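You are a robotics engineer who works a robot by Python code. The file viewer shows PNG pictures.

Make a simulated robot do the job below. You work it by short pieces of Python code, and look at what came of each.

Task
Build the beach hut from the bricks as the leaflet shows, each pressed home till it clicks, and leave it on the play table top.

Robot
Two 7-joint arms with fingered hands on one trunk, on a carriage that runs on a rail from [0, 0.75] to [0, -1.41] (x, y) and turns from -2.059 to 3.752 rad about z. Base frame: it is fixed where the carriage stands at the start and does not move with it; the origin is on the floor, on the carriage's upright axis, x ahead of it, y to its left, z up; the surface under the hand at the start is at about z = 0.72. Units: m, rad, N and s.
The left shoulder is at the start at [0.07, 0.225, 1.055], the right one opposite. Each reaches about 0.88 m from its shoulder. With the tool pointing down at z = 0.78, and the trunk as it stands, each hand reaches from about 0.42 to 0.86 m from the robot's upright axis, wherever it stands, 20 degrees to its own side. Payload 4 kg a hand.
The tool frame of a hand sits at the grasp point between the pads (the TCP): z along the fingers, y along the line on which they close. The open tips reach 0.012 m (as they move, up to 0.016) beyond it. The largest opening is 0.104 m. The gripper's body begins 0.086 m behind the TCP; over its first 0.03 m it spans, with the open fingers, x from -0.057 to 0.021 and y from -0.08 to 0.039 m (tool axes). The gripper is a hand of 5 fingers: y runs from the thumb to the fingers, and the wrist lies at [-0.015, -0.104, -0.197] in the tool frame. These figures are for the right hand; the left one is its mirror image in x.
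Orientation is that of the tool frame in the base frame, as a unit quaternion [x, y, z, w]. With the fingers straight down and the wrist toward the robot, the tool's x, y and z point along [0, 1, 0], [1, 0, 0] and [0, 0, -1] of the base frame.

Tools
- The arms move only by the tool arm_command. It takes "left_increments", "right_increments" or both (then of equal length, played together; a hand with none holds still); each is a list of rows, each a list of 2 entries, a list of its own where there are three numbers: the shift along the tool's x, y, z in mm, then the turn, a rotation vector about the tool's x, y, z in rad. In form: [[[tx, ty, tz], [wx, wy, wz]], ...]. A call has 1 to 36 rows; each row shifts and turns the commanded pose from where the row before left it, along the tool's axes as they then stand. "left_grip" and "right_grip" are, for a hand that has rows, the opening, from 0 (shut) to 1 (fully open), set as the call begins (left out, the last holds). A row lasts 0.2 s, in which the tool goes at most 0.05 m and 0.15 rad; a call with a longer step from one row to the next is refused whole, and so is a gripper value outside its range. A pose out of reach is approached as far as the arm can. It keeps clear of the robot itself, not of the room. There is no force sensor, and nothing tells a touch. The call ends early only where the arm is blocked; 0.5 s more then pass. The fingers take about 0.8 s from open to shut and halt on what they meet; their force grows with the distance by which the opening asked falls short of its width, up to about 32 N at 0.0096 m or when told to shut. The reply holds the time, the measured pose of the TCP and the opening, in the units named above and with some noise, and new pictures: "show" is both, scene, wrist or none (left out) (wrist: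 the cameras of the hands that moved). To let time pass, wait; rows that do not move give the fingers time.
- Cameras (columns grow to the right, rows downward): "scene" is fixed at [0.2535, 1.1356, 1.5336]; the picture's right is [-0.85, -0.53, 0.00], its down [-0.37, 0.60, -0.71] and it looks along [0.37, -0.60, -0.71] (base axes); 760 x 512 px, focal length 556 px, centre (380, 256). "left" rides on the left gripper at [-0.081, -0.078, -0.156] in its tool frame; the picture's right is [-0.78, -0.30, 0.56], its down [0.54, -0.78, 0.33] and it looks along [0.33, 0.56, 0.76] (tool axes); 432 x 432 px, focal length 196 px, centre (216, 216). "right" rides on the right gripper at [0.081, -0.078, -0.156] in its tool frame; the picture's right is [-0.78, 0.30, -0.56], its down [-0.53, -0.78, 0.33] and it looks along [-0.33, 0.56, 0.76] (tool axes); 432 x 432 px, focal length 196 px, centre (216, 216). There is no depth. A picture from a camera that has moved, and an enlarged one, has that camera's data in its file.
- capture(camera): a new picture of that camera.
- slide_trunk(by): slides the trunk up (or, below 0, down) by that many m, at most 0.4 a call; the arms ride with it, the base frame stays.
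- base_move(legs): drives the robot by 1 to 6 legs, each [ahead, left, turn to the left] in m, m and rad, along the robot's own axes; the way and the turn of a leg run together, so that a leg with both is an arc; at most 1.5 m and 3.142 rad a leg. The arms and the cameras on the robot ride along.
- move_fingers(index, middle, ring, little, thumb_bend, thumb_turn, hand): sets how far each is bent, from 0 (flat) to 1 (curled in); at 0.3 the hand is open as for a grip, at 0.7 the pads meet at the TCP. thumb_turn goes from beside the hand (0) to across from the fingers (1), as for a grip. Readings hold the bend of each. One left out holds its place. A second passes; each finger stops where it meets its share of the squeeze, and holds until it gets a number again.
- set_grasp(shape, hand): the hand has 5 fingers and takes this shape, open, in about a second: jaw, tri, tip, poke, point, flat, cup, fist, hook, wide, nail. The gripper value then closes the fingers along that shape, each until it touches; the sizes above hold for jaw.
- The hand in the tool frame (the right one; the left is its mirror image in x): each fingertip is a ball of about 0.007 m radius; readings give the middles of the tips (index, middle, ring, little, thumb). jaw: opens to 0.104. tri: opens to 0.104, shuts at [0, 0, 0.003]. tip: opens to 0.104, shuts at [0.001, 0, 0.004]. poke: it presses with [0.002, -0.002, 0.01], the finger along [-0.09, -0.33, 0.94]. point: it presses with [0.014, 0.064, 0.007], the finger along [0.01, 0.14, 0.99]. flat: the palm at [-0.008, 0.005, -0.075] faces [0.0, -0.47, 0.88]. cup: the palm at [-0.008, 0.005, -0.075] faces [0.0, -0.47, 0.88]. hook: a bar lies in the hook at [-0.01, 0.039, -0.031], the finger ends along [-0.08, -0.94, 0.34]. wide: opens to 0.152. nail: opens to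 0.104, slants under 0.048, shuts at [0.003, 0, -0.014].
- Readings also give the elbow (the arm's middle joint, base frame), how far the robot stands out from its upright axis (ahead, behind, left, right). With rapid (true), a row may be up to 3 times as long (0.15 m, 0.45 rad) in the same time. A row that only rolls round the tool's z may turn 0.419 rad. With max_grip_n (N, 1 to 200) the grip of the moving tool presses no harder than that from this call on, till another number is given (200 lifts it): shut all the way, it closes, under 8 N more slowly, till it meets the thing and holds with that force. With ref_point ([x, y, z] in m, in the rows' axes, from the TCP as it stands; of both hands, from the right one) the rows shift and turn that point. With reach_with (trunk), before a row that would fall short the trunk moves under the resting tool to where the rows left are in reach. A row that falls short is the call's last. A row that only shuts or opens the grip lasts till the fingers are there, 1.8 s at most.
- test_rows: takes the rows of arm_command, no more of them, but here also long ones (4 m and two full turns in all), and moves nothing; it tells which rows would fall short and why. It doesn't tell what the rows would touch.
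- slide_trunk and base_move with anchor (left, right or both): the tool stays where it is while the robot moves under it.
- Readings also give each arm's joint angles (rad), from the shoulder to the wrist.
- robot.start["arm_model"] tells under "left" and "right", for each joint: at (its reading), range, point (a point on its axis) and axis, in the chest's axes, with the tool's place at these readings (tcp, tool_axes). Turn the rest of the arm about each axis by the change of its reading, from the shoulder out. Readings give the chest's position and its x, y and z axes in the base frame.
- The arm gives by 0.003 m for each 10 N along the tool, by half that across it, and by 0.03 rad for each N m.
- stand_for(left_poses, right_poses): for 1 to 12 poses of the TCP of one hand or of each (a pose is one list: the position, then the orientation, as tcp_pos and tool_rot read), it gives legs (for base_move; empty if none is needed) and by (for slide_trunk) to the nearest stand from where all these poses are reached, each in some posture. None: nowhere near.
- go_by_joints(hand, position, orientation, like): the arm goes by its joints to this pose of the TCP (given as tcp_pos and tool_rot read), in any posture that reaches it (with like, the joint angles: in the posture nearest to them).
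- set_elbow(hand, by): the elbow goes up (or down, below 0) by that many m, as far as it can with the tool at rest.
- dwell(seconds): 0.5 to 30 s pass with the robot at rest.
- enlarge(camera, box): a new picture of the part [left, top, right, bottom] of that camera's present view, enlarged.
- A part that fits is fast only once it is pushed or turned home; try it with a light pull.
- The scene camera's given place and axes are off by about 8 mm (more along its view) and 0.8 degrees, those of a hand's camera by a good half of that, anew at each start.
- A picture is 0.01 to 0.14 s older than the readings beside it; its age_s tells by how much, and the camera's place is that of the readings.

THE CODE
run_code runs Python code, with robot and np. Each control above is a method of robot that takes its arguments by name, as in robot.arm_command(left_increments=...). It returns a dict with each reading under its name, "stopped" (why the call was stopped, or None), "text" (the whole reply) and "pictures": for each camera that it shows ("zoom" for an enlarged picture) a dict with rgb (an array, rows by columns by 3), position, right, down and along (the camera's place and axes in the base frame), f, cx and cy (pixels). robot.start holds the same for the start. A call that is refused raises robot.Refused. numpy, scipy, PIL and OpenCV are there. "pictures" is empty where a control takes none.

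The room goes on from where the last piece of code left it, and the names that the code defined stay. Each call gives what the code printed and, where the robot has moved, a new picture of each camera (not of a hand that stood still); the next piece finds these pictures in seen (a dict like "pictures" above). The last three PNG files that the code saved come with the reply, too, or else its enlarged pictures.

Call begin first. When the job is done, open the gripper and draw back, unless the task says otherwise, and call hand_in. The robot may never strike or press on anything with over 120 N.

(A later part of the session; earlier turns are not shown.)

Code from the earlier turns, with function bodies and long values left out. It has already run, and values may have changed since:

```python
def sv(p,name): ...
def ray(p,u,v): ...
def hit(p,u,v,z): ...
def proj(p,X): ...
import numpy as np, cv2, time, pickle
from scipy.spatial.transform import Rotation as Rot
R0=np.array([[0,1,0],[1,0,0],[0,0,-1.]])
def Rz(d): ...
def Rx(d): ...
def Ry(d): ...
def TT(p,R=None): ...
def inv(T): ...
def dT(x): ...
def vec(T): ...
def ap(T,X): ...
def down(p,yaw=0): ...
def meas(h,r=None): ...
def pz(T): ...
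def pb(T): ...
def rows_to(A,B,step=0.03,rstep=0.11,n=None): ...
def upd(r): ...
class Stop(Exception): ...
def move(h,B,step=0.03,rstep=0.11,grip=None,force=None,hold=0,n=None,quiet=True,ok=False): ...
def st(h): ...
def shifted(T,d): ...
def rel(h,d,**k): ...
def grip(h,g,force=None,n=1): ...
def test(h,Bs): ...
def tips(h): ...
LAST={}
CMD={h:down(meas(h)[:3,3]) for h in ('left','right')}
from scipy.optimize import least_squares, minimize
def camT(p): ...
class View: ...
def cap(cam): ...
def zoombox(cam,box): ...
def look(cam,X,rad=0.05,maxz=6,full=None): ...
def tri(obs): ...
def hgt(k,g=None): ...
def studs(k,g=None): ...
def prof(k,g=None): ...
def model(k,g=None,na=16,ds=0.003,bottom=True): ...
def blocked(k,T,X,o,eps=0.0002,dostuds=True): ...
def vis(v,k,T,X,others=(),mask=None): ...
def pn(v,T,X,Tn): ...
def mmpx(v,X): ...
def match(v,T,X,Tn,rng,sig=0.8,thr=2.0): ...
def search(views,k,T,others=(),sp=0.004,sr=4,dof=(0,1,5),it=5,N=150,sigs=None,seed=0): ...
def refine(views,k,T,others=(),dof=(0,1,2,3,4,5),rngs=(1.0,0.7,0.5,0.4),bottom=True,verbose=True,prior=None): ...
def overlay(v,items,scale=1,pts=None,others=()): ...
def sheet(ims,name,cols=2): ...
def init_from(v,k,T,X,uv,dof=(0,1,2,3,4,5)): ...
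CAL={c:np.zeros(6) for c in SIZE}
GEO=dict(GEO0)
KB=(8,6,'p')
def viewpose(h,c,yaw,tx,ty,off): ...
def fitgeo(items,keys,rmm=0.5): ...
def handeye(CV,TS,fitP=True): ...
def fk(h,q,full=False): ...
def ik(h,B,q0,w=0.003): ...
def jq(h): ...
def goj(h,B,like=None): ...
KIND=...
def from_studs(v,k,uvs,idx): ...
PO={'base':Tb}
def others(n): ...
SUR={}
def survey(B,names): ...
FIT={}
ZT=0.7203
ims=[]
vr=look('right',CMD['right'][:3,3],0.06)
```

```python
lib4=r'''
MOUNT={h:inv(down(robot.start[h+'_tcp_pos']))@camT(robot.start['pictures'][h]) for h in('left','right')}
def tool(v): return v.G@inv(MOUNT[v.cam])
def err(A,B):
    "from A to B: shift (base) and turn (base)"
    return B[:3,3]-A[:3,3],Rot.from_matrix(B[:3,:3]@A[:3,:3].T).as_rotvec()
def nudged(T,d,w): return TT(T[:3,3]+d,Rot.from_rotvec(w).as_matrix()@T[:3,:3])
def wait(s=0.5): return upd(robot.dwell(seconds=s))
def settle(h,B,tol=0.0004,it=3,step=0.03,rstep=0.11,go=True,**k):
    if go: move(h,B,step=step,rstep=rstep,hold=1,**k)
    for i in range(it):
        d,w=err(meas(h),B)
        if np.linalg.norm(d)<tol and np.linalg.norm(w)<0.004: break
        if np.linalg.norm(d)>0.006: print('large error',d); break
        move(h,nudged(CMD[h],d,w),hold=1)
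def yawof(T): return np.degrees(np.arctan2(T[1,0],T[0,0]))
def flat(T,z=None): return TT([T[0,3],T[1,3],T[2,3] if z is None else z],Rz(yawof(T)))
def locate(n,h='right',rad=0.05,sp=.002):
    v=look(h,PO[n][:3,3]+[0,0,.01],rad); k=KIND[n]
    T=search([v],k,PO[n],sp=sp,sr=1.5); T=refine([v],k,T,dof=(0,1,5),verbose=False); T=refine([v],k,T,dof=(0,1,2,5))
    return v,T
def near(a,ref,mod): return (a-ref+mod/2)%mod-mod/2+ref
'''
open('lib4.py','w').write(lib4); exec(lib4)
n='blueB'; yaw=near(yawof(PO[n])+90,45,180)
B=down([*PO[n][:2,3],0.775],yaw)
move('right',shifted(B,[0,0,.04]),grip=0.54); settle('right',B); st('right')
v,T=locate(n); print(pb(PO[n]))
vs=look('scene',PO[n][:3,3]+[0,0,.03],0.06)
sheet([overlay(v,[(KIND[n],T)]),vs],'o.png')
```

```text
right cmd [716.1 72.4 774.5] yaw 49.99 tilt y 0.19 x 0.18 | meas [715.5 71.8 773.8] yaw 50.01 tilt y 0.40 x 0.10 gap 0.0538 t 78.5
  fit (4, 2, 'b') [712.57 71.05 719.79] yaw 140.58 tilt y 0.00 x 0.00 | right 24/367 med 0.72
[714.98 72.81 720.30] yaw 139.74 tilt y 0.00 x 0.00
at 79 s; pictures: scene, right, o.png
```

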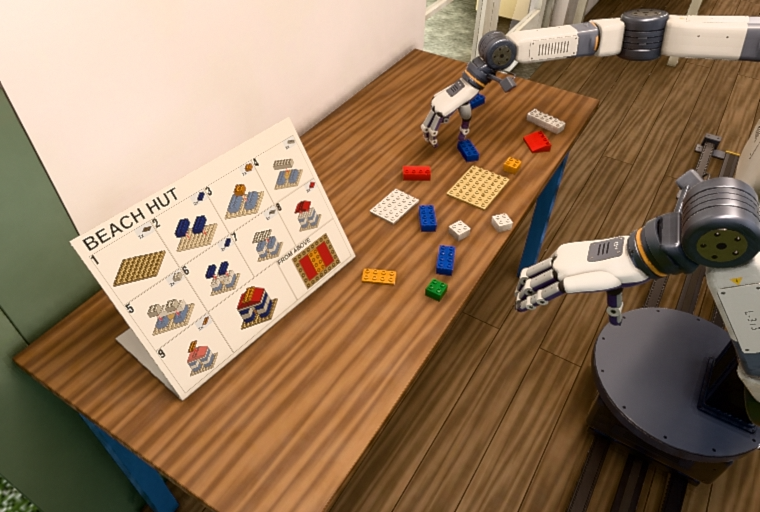

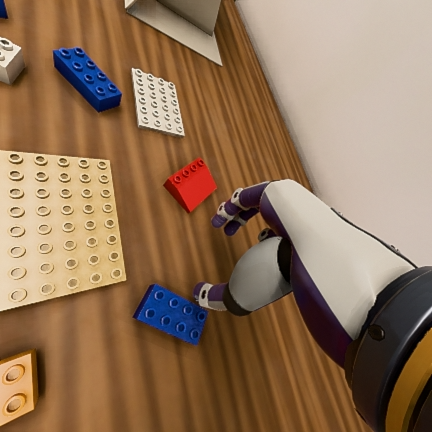

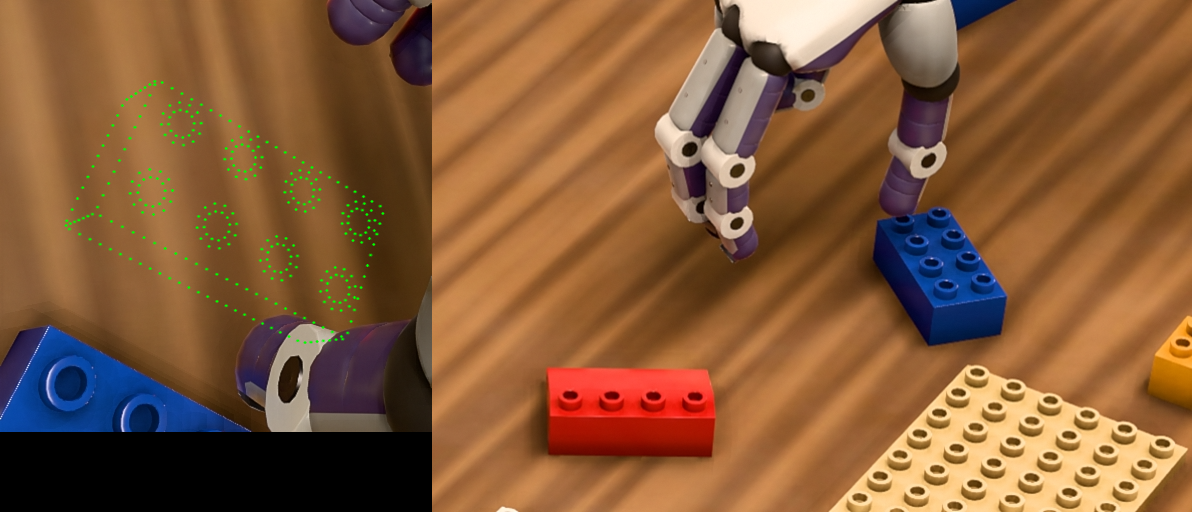

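```python
k=KIND['blueB']
T=from_studs(vs,k,[(903-432,221),(945-432,285)],[0,6])
best=[]
for sh in (0,-0.016):
    T2=search([vs],k,T@TT([0,sh,0]),sp=.001,sr=1,it=3); best.append(refine([vs],k,T2,dof=(0,1,5)))
def score(v,k,T):
    X,Tn,C=model(k); m=vis(v,k,T,X); uv,nn=pn(v,T,X[m],Tn[m]); return np.sqrt(v.resp(1,uv,nn)).mean()
old=PO['blueB'].copy()
PO['blueB']=max(best,key=lambda T:score(vs,k,T)); print('moved',(PO['blueB']-old)[:3,3])
def check_scene(names=None,sp=.002):
    full=cap('scene'); ims=[]
    for n in names or PO:
        v=look('scene',PO[n][:3,3],0.05,full=full); print(n,end='')
        T=search([v],KIND[n],PO[n],sp=sp,sr=1.5); T=refine([v],KIND[n],T,dof=(0,1,5)); print('       d',((T-PO[n])[:3,3]*1e3).round(1))
    return full
full=check_scene()
wait(2)
v,T=locate('blueB')
sheet([overlay(v,[(k,T)])],'o.png')
```

```text
len 0.046539933343026495 0.048
  fit (4, 2, 'b') [676.93 28.42 720.30] yaw 136.99 tilt y 0.00 x 0.00 | scene 317/361 med 0.48
  fit (4, 2, 'b') [687.74 40.08 720.30] yaw 137.16 tilt y 0.00 x 0.00 | scene 156/361 med 0.60
moved [-0.0381 -0.0444  0.    ]
base  fit (8, 6, 'p') [597.52 137.80 720.30] yaw -92.33 tilt y 0.00 x 0.00 | scene 1468/1746 med 0.39
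       d [ 0.1 -0.3  0. ]
blueB  fit (4, 2, 'b') [676.89 28.44 720.30] yaw 136.96 tilt y 0.00 x 0.00 | scene 315/361 med 0.50
       d [-0.  0.  0.]
orange  fit (2, 2, 'b') [560.98 28.43 720.30] yaw 178.89 tilt y 0.00 x 0.00 | scene 179/202 med 0.44
       d [ 0.1 -0.3  0. ]
blueA  fit (4, 2, 'b') [766.43 -190.65 720.30] yaw -106.33 tilt y 0.00 x 0.00 | scene 161/353 med 0.58
       d [-0.7  0.8  0. ]
w26  fit (6, 2, 'b') [561.62 -200.71 720.30] yaw 167.10 tilt y 0.00 x 0.00 | scene 447/508 med 0.58
       d [-0.4  0.7  0. ]
redA  fit (4, 3, 's') [546.59 -99.10 720.30] yaw 132.27 tilt y 0.00 x 0.00 | scene 220/263 med 0.37
       d [-0.4 -0.   0. ]
redB  fit (4, 3, 's') [743.85 167.59 720.30] yaw 31.07 tilt y 0.00 x 0.00 | scene 191/263 med 0.47
       d [ 0.1 -0.   0. ]
wplate  fit (6, 4, 'p') [726.30 298.47 720.30] yaw 84.67 tilt y 0.00 x 0.00 | scene 700/925 med 0.42
       d [0.3 0.1 0. ]
blueC  fit (4, 2, 'b') [642.48 301.25 720.30] yaw 124.17 tilt y 0.00 x 0.00 | scene 336/363 med 0.38
       d [ 0.2 -0.2  0. ]
w22a  fit (2, 2, 'b') [567.10 300.14 720.30] yaw 157.80 tilt y 0.00 x 0.00 | scene 165/202 med 0.47
       d [ 0.1 -0.4  0. ]
w22b  fit (2, 2, 'b') [500.98 229.60 720.30] yaw -129.09 tilt y 0.00 x 0.00 | scene 147/203 med 0.43
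       d [ 0.1 -0.3  0. ]
blueD  fit (4, 2, 'b') [551.74 392.09 720.30] yaw 111.92 tilt y 0.00 x 0.00 | scene 327/352 med 0.41
       d [-0.  -0.6  0. ]
oplate  fit (4, 2, 'p') [643.45 495.87 720.30] yaw -155.20 tilt y 0.00 x 0.00 | scene 334/350 med 0.35
       d [ 0.1 -0.1  0. ]
green  fit (2, 2, 'b') [530.95 471.32 720.30] yaw -179.46 tilt y 0.00 x 0.00 | scene 186/204 med 0.40
       d [ 0.1 -0.2  0. ]
  fit (4, 2, 'b') [676.92 27.99 720.74] yaw 137.21 tilt y 0.00 x 0.00 | right 342/367 med 0.25
at 81 s; pictures: scene, o.png
```

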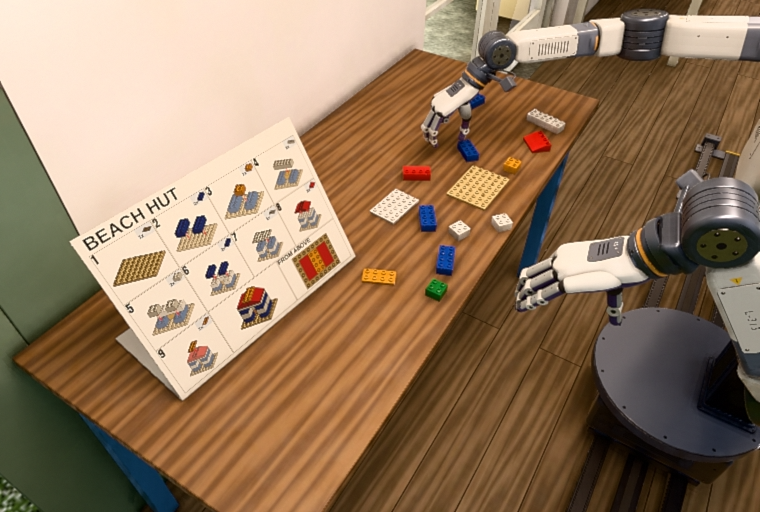

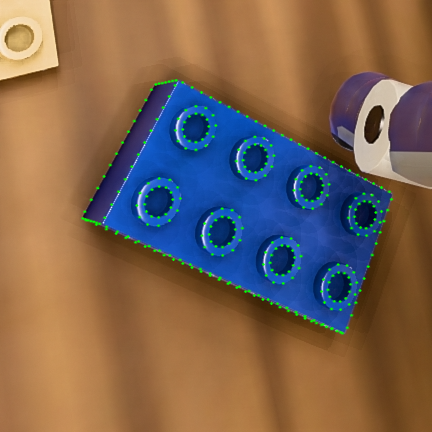

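```python
PO['blueB']=flat(T,ZT)
n='blueB'; yaw=near(yawof(PO[n])+90,45,180)
B=down([*PO[n][:2,3],0.770],yaw)
settle('right',B); wait(); st('right')
v,T=locate(n); print(pb(PO[n])); print('in tool',pb(inv(tool(v))@T), tips('right')*1e3)
vs=look('scene',PO[n][:3,3]+[0,0,.03],0.06)
sheet([overlay(v,[(KIND[n],T)]),vs],'o.png')
```

```text
right cmd [677.2 27.2 769.9] yaw 47.45 tilt y 0.15 x 0.07 | meas [676.4 27.3 769.4] yaw 47.18 tilt y -0.17 x 0.19 gap 0.0538 t 84.0
  fit (4, 2, 'b') [676.81 28.31 721.00] yaw 137.05 tilt y 0.00 x 0.00 | right 343/367 med 0.24
[676.92 27.99 720.30] yaw 137.21 tilt y 0.00 x 0.00
in tool [0.63 -0.18 48.81] yaw 0.10 tilt y -0.07 x -179.85 [[  9.1  35.4   3.9]
 [ -8.6  35.    3.8]
 [-24.7  -6.7 -55.4]
 [-35.9  -8.2 -62.4]
 [ -0.4 -35.3   2.6]]
at 84 s; pictures: scene, right, o.png
```

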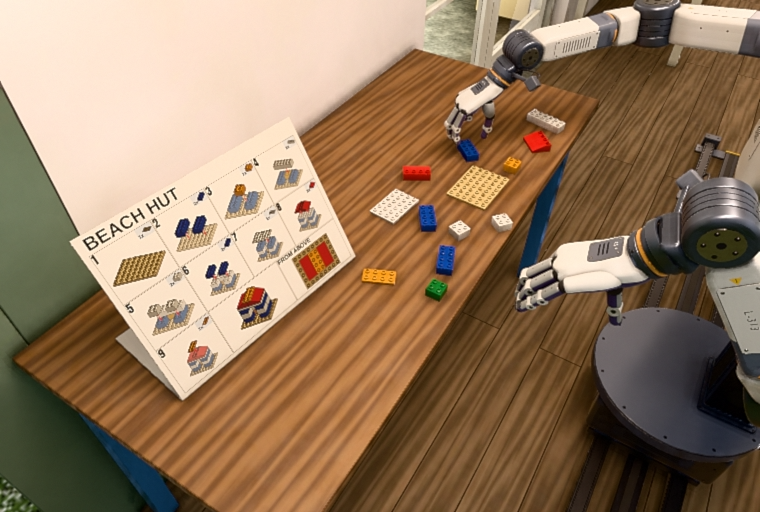

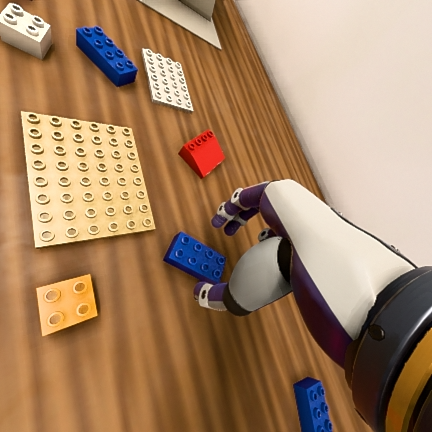

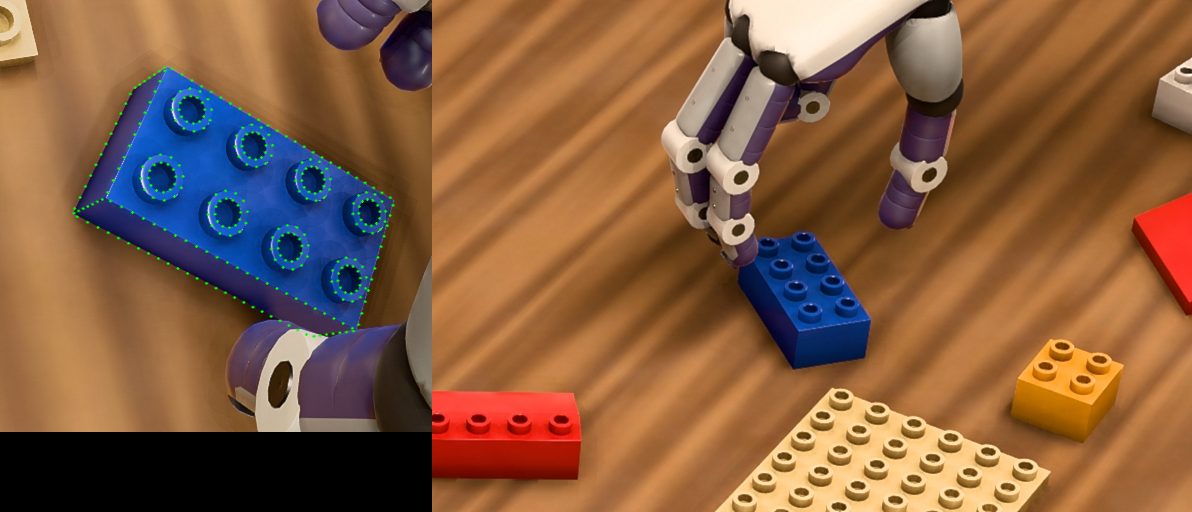

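```python
rel('right',[0,0,-0.0322],step=0.012,hold=1); wait(); st('right')
v0,T0=locate(n); print('in tool before',pb(inv(tool(v0))@T0))
grip('right',0,force=20); wait(); st('right'); print(tips('right')*1e3)
def inhand(n,G0,h='right',sp=.0015,sr=2,rad=0.045):
    v=look(h,ap(meas(h)@G0,[0,0,.01]),rad); k=KIND[n]; T=tool(v)@G0
    T=search([v],k,T,sp=sp,sr=sr,dof=(0,1,2,3,4,5),N=400,it=6); T=refine([v],k,T); T=refine([v],k,T,verbose=False)
    G=inv(tool(v))@T; print('in tool',pb(G)); return v,T,G
v1,T1,G=inhand(n,inv(tool(v0))@T0)
rel('right',[0,0,0.03],step=0.01,hold=1); wait(); st('right')
v2,T2,G=inhand(n,G)
vs=look('scene',T2[:3,3]+[0,0,.02],0.06)
sheet([overlay(v1,[(KIND[n],T1)]),overlay(v2,[(KIND[n],T2)]),overlay(vs,[(KIND[n],T2)])],'o.png',3)
```

```text
right cmd [677.2 27.2 737.7] yaw 47.45 tilt y 0.15 x 0.07 | meas [677.2 27.3 737.4] yaw 47.18 tilt y -0.06 x 0.15 gap 0.0538 t 85.6
  fit (4, 2, 'b') [678.64 27.87 720.88] yaw 137.12 tilt y 0.00 x 0.00 | right 302/367 med 0.26
in tool before [0.69 0.34 16.91] yaw 0.19 tilt y -0.17 x -179.91
right cmd [677.2 27.2 737.7] yaw 47.45 tilt y 0.15 x 0.07 | meas [677.3 27.2 737.4] yaw 47.18 tilt y -0.06 x 0.15 gap 0.0252 t 88.0
[[  9.2  21.2   3.6]
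 [ -9.9  19.6   4.4]
 [-25.2  -5.5 -64.7]
 [-36.8  -6.2 -70. ]
 [  0.8 -20.1   2.2]]
  fit (4, 2, 'b') [677.74 27.25 721.36] yaw 134.97 tilt y 0.23 x 0.80 | right 272/367 med 0.28
in tool [1.03 -0.79 16.44] yaw 2.33 tilt y -0.40 x -179.11
right cmd [677.2 27.2 767.7] yaw 47.45 tilt y 0.15 x 0.07 | meas [677.2 26.8 767.9] yaw 47.18 tilt y -0.17 x 0.19 gap 0.0246 t 89.5
  fit (4, 2, 'b') [676.33 26.02 752.15] yaw 134.66 tilt y 0.25 x 0.85 | right 265/367 med 0.27
in tool [1.03 -0.89 16.34] yaw 2.53 tilt y -0.32 x -179.08
at 90 s; pictures: scene, right, o.png
```

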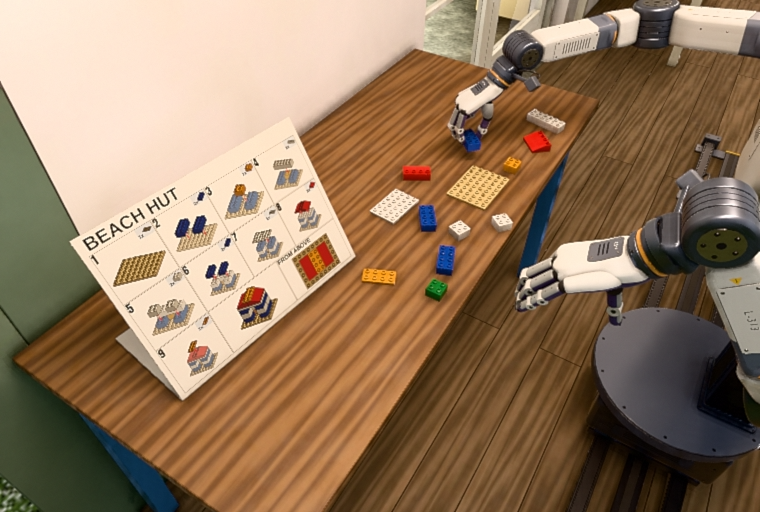

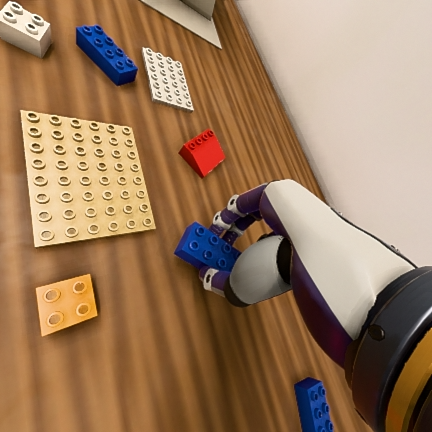

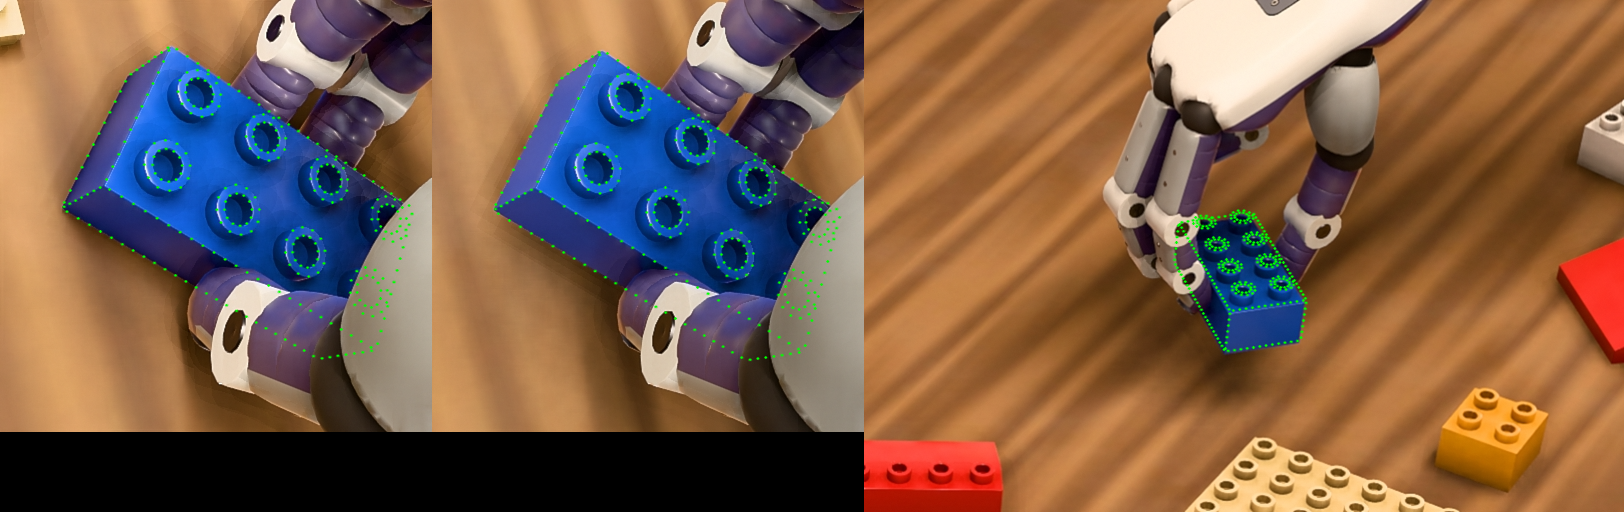

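```python
lib5=r'''
def _T(s,cal=None):
    return getattr(s,'adj',np.eye(4))@s.G@dT((cal or CAL)[s.cam])
View.T=_T
def asm_model(parts,na=16,ds=0.003):
    M=[model(k,na=na,ds=ds) for k,_ in parts]
    return np.concatenate([ap(L,m[0]) for m,(k,L) in zip(M,parts)]),np.concatenate([m[1]@L[:3,:3].T for m,(k,L) in zip(M,parts)])
def asm_vis(v,parts,T,X,occ=()):
    k,L=parts[0]; Xl=ap(inv(L),X); m=vis(v,k,T@L,Xl,occ); o=v.T()[:3,3]; Xw=ap(T,X)
    for k,L in parts[1:]: m&=~blocked(k,T@L,Xw,o,eps=0.00012)
    return m
def asm_fit(views,parts,T,occ=(),dof=(0,1,2,3,4,5),sp=0.002,sr=0.7,rngs=(1.0,0.7,0.5,0.4),verbose=True,sdof=None):
    dof=list(dof)
    if sp:
        rg=np.random.default_rng(0); X,Tn=asm_model(parts,8,0.005); sc=np.zeros(6)
        for d in sdof or [d for d in dof if d in(0,1,2,5)]: sc[d]=sp if d<3 else np.radians(sr)
        D=[]
        for v in views:
            m=asm_vis(v,parts,T,X,occ)
            if m.sum()>5: D.append((v,X[m],pn(v,T,X[m],Tn[m])[1]))
        for i in range(5):
            cand=rg.normal(size=(300 if i==0 else 100,6))*sc; cand[0]=0
            Ts=np.array([T@dT(c) for c in cand]); S=0
            for v,x,n in D:
                sig=float(np.clip(round(sc[:3].max()*1e3/mmpx(v,T[:3,3])/4*2)/2,1,2.5))
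                S=S+np.sqrt(v.resp(sig,v.proj(np.einsum('kij,nj->kni',Ts[:,:3,:3],x)+Ts[:,None,:3,3]),n[None])).sum(1)
            T=Ts[S.argmax()]; sc*=.5
    X,Tn=asm_model(parts); ms=[asm_vis(v,parts,T,X,occ) for v in views]
    for rmm in rngs:
        D=[]
        for v,m in zip(views,ms):
            if m.sum()<5: continue
            q,n,ok,w=match(v,T,X[m],Tn[m],max(1.2,rmm/mmpx(v,T[:3,3])))
            D.append((v,X[m][ok],q[ok],n[ok],w[ok],m.sum()))
        def g(x):
            y=np.zeros(6);y[dof]=x*1e-3;y[3:]*=20; return T@dT(y)
        s=least_squares(lambda x:np.concatenate([((v.proj(ap(g(x),x_))-q)*n).sum(1)*w for v,x_,q,n,w,_ in D]+[x*0.3]),np.zeros(len(dof)),loss='cauchy',f_scale=0.5)
        T=g(s.x)
    out=[];fr=[]
    for v,x_,q,n,w,tot in D:
        e=((v.proj(ap(T,x_))-q)*n).sum(1); out.append('%s %d/%d med %.2f'%(v.cam,(abs(e)<1).sum(),tot,np.median(abs(e)))); fr.append(((abs(e)<1).sum(),tot))
    LAST['frac']=np.sum(fr,0)[0]/np.sum(fr,0)[1]
    if verbose: print('  asm',pb(T),'|','; '.join(out))
    return T
def parts(): return [(KB,np.eye(4))]+[(KIND[n],L) for n,L in BUILT.items()]
def items(): return [(k,PO['base']@L) for k,L in parts()]
def slot(x,y,z,rot=0): return TT(np.array([x,y,z])*1e-3,Rz(rot))
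def observe(n,L,h='right',scene=True,verbose=True,held=True):
    "pose of brick n against its slot L"
    k=KIND[n]; full=cap(h); Tn=tool(full)@HOLD[n] if held else PO[n]; Ta=PO['base']; P=parts()
    rad=max(0.042,max(k[:2])*0.008+0.014)
    vb=look(h,ap(Tn,[0,0,.008]),rad,full=full); va=look(h,ap(Ta,[0,0,max(0.005,L[2,3]*.6)]),0.095,full=full)
    Th=asm_fit([va,vb],P,Ta,occ=[(k,Tn)],verbose=verbose,sp=.0025); fa=LAST['frac']
    vs=None
    if scene:
        vs=look('scene',ap(Ta,[0,0,L[2,3]*.6+.01]),0.05)
        Ts=asm_fit([vs],P,Ta,occ=[(k,Tn)],dof=(0,1,5),verbose=verbose)
        if LAST['frac']<0.3: print('  scene fit poor'); Ts=flat(Th,ZT); vs=None
    else: Ts=flat(Th,ZT)
    if fa<0.35: print('  HAND FIT POOR',fa)
    adj=Ts@inv(Th); va.adj=vb.adj=adj; PO['base']=Ts; occ=items()
    if held: Tn=adj@Tn
    Tn=search([vb],k,Tn,occ,sp=.0008,sr=1,dof=(0,1,2,3,4,5),N=150,it=4); Tn=refine([vb],k,Tn,occ,verbose=False)
    E1=inv(Ts@L)@Tn
    if vs is not None: Tn=refine([vb,vs],k,Tn,occ,verbose=verbose)
    E=inv(Ts@L)@Tn
    if held: HOLD[n]=inv(adj@tool(vb))@Tn
    if verbose: print('  hand only',pb(E1))
    print('ERR',pb(E),'| hold',pb(HOLD[n]) if held else '')
    OB.update(va=va,vb=vb,vs=vs,Tn=Tn,adj=adj,E=E,n=n,L=L,h=h)
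    return E
def obsheet(name='o.png'):
    it=items()+[(KIND[OB['n']],OB['Tn'])]
    ims=[overlay(OB['va'],it),overlay(OB['vb'],it),OB['vb'].img]
    if OB['vs'] is not None: ims+=[OB['vs'].img,overlay(OB['vs'],it)]
    sheet(ims,name,3)
def correct(z,gain=1.0,rot=True,step=0.01):
    "move so that the held brick stands z above its slot"
    h=OB['h']; Tn=OB['Tn']; Tg=PO['base']@OB['L']@TT([0,0,z]); d,w=err(Tn,Tg)
    if not rot: w=w*np.array([0,0,1.])
    d=d*np.array([gain,gain,1]); w=w*gain; C=CMD[h]; p=Tn[:3,3]
    R=Rot.from_rotvec(w).as_matrix(); B=TT(p+d+R@(C[:3,3]-p),R@C[:3,:3])
    move(h,B,step=step,hold=1); wait()
def pick_rot(n,L,h,yaw_ref):
    "the equal slot pose for which the hand's yaw is nearest yaw_ref"
    k=KIND[n]; opts=[0] if k[2]=='s' else ([0,90,180,270] if k[0]==k[1] else [0,180])
    def hy(a):
        B=PO['base']@L@TT([0,0,0],Rz(a))@inv(HOLD[n]); return abs(near(yawof(TT([0,0,0],B[:3,:3]@R0.T)),yaw_ref,360)-yaw_ref)
    return L@TT([0,0,0],Rz(min(opts,key=hy)))
def over(n,L,z): return PO['base']@L@TT([0,0,z])@inv(HOLD[n])
'''
open('lib5.py','w').write(lib5); exec(lib5)
BUILT={};HOLD={n:G};OB={}
L=pick_rot(n,slot(-32,0,6.4,90),'right',88)
B=over(n,L,0.05); print(pz(B)); W=[shifted(CMD['right'],[0,0,0.025]),B,over(n,L,0.02)]
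tx=test('right',W); print(tx)
if 'every row' in tx:
    move('right',W,step=0.02,rstep=0.08,hold=1); wait(); st('right'); print(jq('right'))
    t=time.time(); observe(n,L); print(time.time()-t); obsheet()
```

```text
[599.8 170.7 793.1] yaw 90.24 tilt y -0.93 x 0.28
every row is in reach
right fingertips at the last pose, as now bent (base frame): [[0.591, 0.192, 0.759], [0.61, 0.191, 0.759], [0.625, 0.165, 0.828], [0.637, 0.164, 0.834], [0.6, 0.151, 0.76]]
right cmd [599.8 170.7 763.1] yaw 90.24 tilt y -0.93 x 0.28 | meas [599.1 170.0 762.5] yaw 90.11 tilt y -1.03 x -0.00 gap 0.0243 t 93.3
[ 1.349 -0.094 -1.445  0.803  1.782 -1.03  -0.826]
  asm [597.64 136.61 721.50] yaw -92.32 tilt y 0.09 x 0.19 | right 1138/1252 med 0.13; right 269/340 med 0.27
  asm [597.57 137.65 720.30] yaw -92.38 tilt y 0.00 x 0.00 | scene 911/1174 med 0.45
  fit (4, 2, 'b') [599.09 169.40 746.23] yaw 178.98 tilt y 0.26 x -0.29 | right 254/367 med 0.28; scene 180/357 med 0.52
  hand only [-0.40 0.04 19.15] yaw 1.33 tilt y 0.34 x -0.27
ERR [-0.20 0.22 19.53] yaw 1.36 tilt y 0.26 x -0.29 | hold [0.63 -1.44 16.04] yaw 0.94 tilt y -0.32 x -179.48
7.647608995437622
at 93 s; pictures: scene, right, o.png
```

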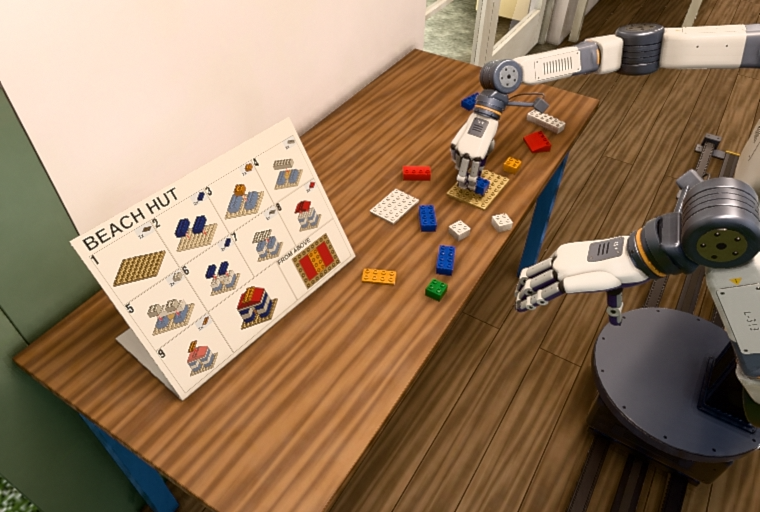

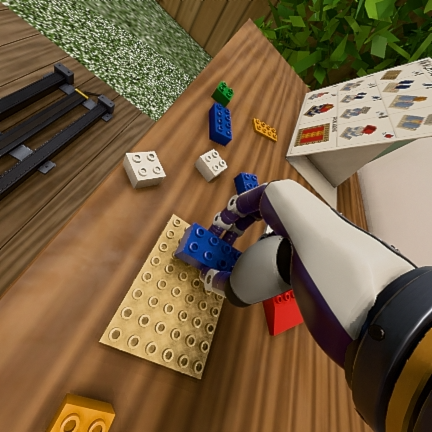

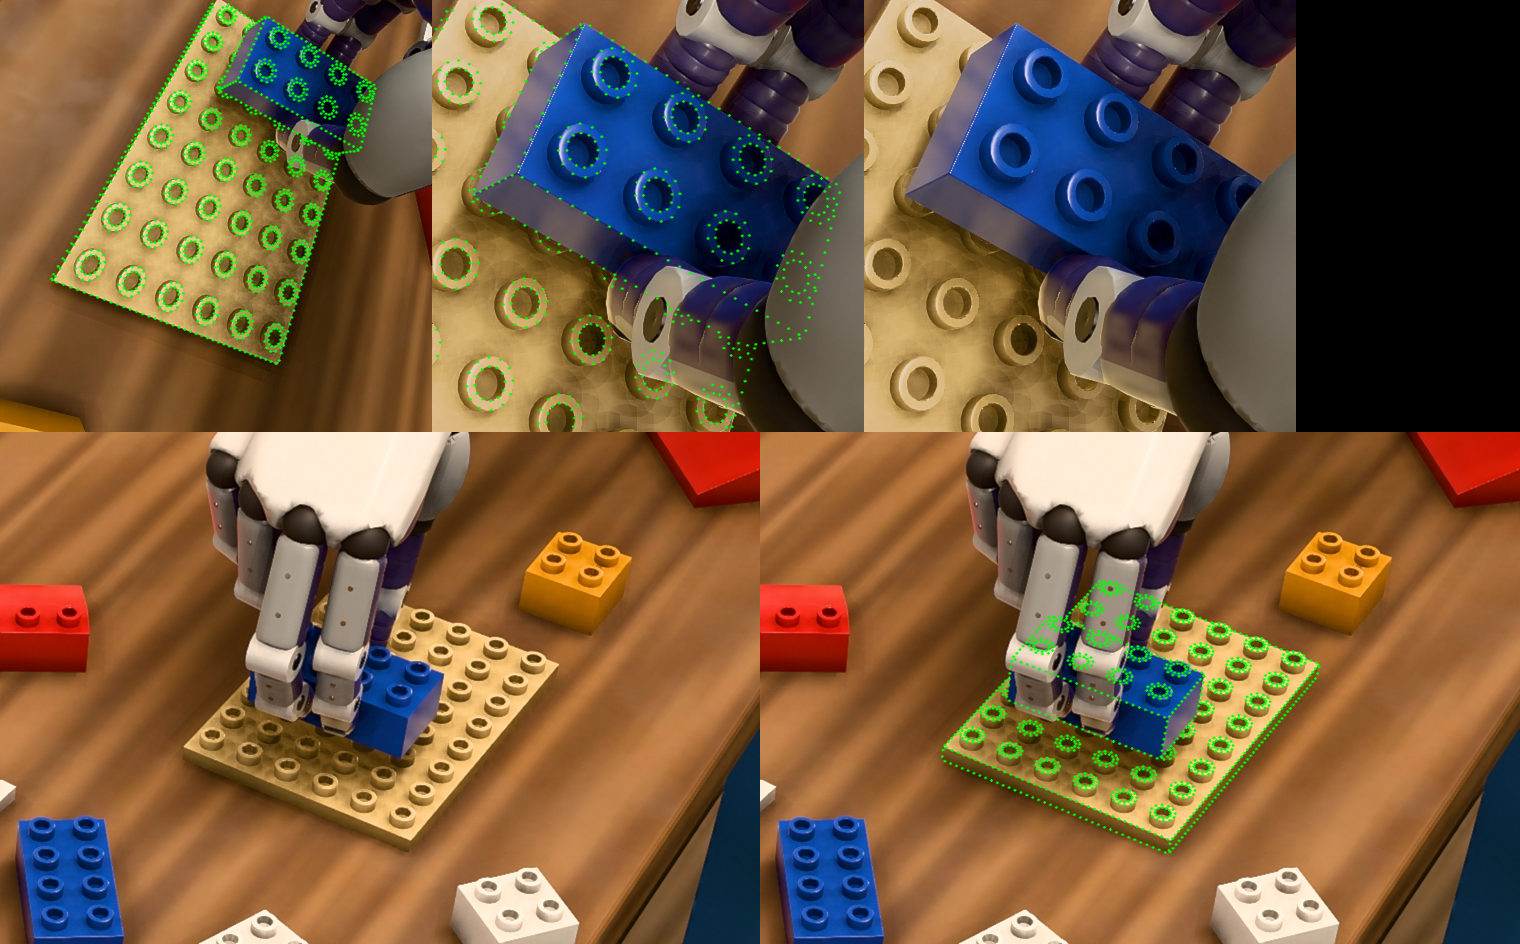

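```python
correct(0.009); st('right'); observe(n,L,verbose=False)
correct(0.0055); st('right'); observe(n,L); obsheet()
```

```text
right cmd [599.8 171.0 752.5] yaw 88.88 tilt y -0.65 x 0.55 | meas [599.1 172.6 751.8] yaw 88.97 tilt y -0.68 x 0.46 gap 0.0238 t 94.5
ERR [0.18 -1.24 9.15] yaw 0.62 tilt y -0.64 x -0.16 | hold [0.91 -1.28 16.21] yaw 0.66 tilt y 0.20 x -179.60
right cmd [599.7 169.8 748.9] yaw 88.27 tilt y -0.49 x -0.09 | meas [600.5 168.7 749.6] yaw 88.28 tilt y -0.46 x -0.34 gap 0.0245 t 95.6
  asm [598.93 137.81 720.21] yaw -92.31 tilt y -0.01 x 0.00 | right 1089/1242 med 0.14; right 283/394 med 0.23
  asm [597.56 137.70 720.30] yaw -92.38 tilt y 0.00 x 0.00 | scene 841/1178 med 0.47
  fit (4, 2, 'b') [598.54 169.03 732.46] yaw 176.50 tilt y -0.02 x -0.02 | right 258/367 med 0.25; scene 200/358 med 0.56
  hand only [0.07 0.48 5.43] yaw -1.21 tilt y 0.22 x -0.05
ERR [0.31 0.66 5.76] yaw -1.13 tilt y -0.02 x -0.02 | hold [1.29 -1.23 16.23] yaw 1.72 tilt y 0.29 x -179.50
at 96 s; pictures: scene, right, o.png
```

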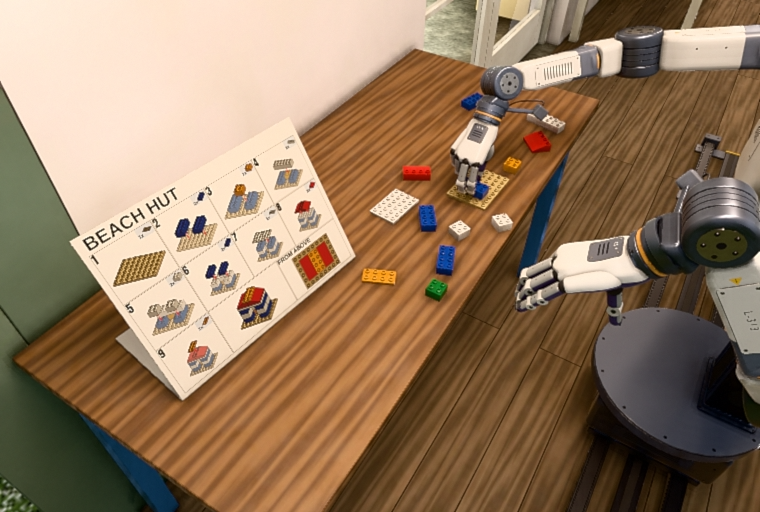

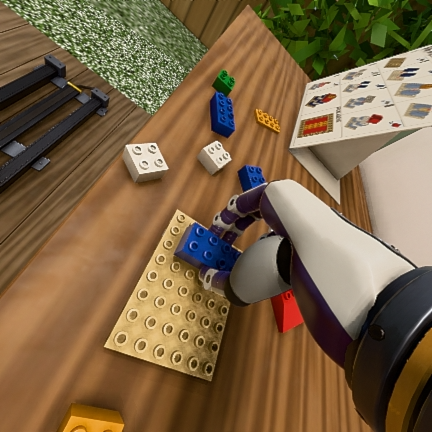

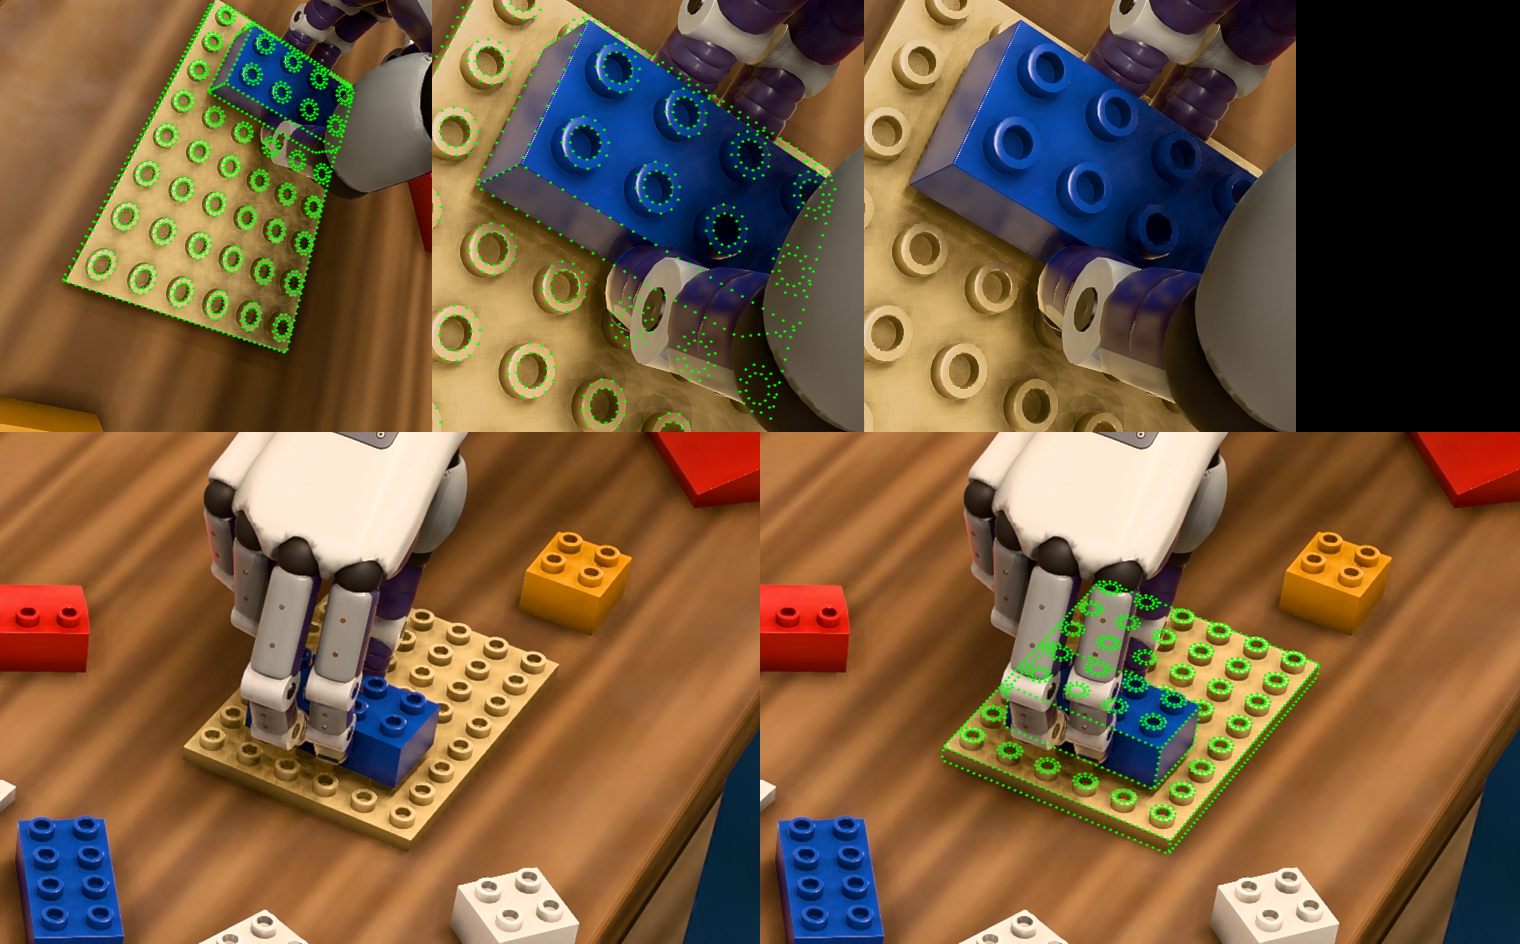

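```python
correct(0.005,gain=0.6); st('right'); E=observe(n,L,verbose=False)
if np.linalg.norm(E[:2,3])<0.0009 and abs(yawof(E))<1.5:
    correct(0.002,gain=0.5,step=0.002); st('right'); E=observe(n,L)
obsheet()
```

```text
right cmd [599.9 170.2 748.1] yaw 88.94 tilt y -0.48 x -0.10 | meas [600.3 170.3 747.3] yaw 88.86 tilt y -0.46 x -0.22 gap 0.0247 t 96.7
ERR [0.31 -0.83 4.78] yaw -1.08 tilt y -0.06 x 0.21 | hold [1.49 -1.28 16.11] yaw 2.18 tilt y 0.34 x -179.29
right cmd [600.0 169.8 745.3] yaw 89.48 tilt y -0.58 x -0.13 | meas [600.9 170.8 746.4] yaw 89.31 tilt y -0.69 x -0.23 gap 0.0246 t 97.9
  asm [598.06 138.27 722.06] yaw -92.99 tilt y 0.10 x 0.08 | right 1085/1238 med 0.15; right 263/368 med 0.22
  asm [597.26 137.81 720.30] yaw -93.09 tilt y 0.00 x 0.00 | scene 872/1213 med 0.47
  fit (4, 2, 'b') [599.01 169.80 730.33] yaw 176.85 tilt y 0.03 x 0.28 | right 253/367 med 0.32; scene 180/358 med 0.57
  hand only [-0.20 -0.20 3.35] yaw -0.10 tilt y 0.16 x 0.24
ERR [-0.02 -0.03 3.63] yaw -0.07 tilt y 0.03 x 0.28 | hold [1.49 -1.40 15.94] yaw 2.39 tilt y 0.25 x -179.24
at 98 s; pictures: scene, o.png
```

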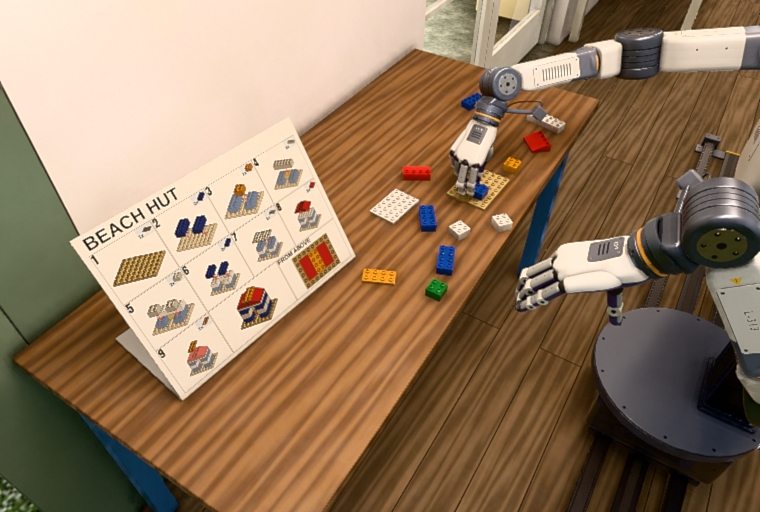

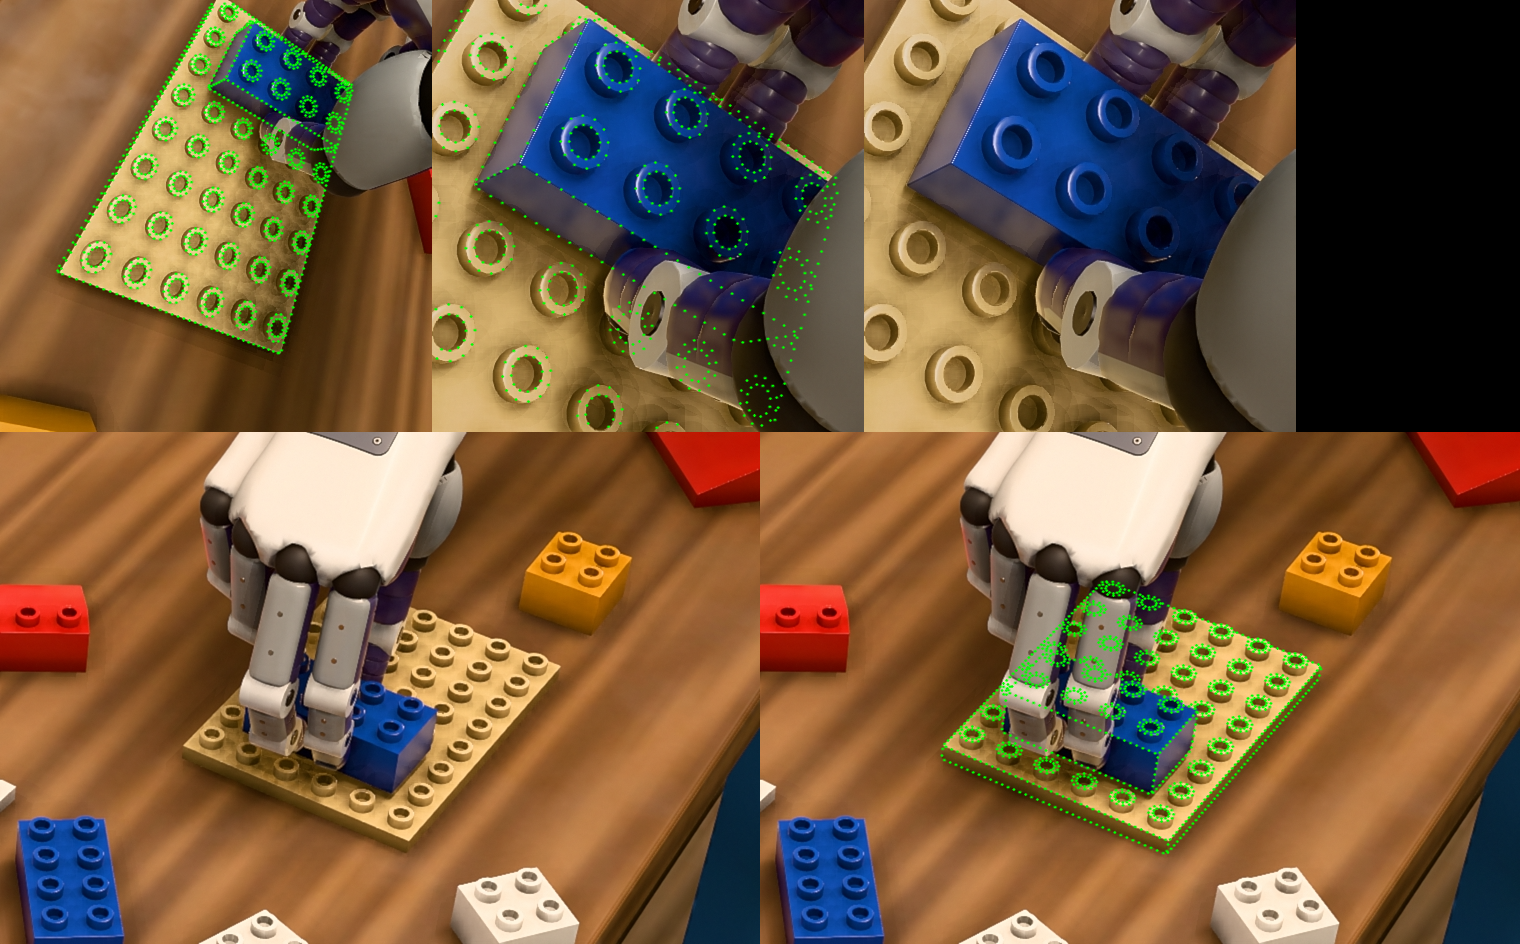

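```python
for i in range(4):
    rel('right',[0,0,-0.0025],step=0.0015,hold=1); wait(); st('right'); print('give %.1f mm'%((meas('right')[2,3]-CMD['right'][2,3])*1e3), tips('right')[[0,1,4]].ravel()*1e3)
    E=observe(n,L,verbose=False)
    if E[2,3]<0.0005: break
obsheet()
```

```text
right cmd [600.0 169.8 742.8] yaw 89.48 tilt y -0.58 x -0.13 | meas [600.7 170.9 746.0] yaw 89.31 tilt y -0.69 x -0.23 gap 0.0244 t 99.1
give 3.2 mm [  8.2  19.9   3.8  -9.4  20.    3.6  -0.3 -21.8   3.4]
ERR [-0.05 -0.06 3.47] yaw -0.07 tilt y -0.02 x 0.22 | hold [1.26 -1.44 15.70] yaw 2.38 tilt y 0.33 x -179.22
right cmd [600.0 169.8 740.3] yaw 89.48 tilt y -0.58 x -0.13 | meas [600.7 170.6 745.4] yaw 89.20 tilt y -0.69 x -0.34 gap 0.0244 t 100.3
give 5.1 mm [  8.2  19.9   3.8  -9.4  20.    3.6  -0.3 -21.8   3.4]
ERR [-0.00 -0.02 3.32] yaw -0.07 tilt y -0.12 x 0.30 | hold [1.31 -1.55 15.46] yaw 2.35 tilt y 0.49 x -179.06
right cmd [600.0 169.8 737.8] yaw 89.48 tilt y -0.58 x -0.13 | meas [600.5 170.7 744.9] yaw 89.20 tilt y -0.81 x -0.45 gap 0.0246 t 101.7
give 7.1 mm [  8.2  19.9   3.8  -9.4  20.    3.6  -0.3 -21.8   3.4]
ERR [-0.06 0.03 3.21] yaw -0.08 tilt y -0.02 x 0.36 | hold [1.14 -1.68 15.19] yaw 2.33 tilt y 0.45 x -178.89
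right cmd [600.0 169.8 735.3] yaw 89.48 tilt y -0.58 x -0.13 | meas [600.4 169.9 744.4] yaw 89.20 tilt y -0.92 x -0.45 gap 0.0249 t 103.2
give 9.1 mm [  8.2  19.9   3.8  -9.4  20.    3.6  -0.3 -21.8   3.4]
ERR [-0.03 0.02 3.08] yaw -0.08 tilt y -0.18 x 0.21 | hold [1.15 -1.74 14.83] yaw 2.28 tilt y 0.62 x -178.97
at 103 s; pictures: scene, o.png
```

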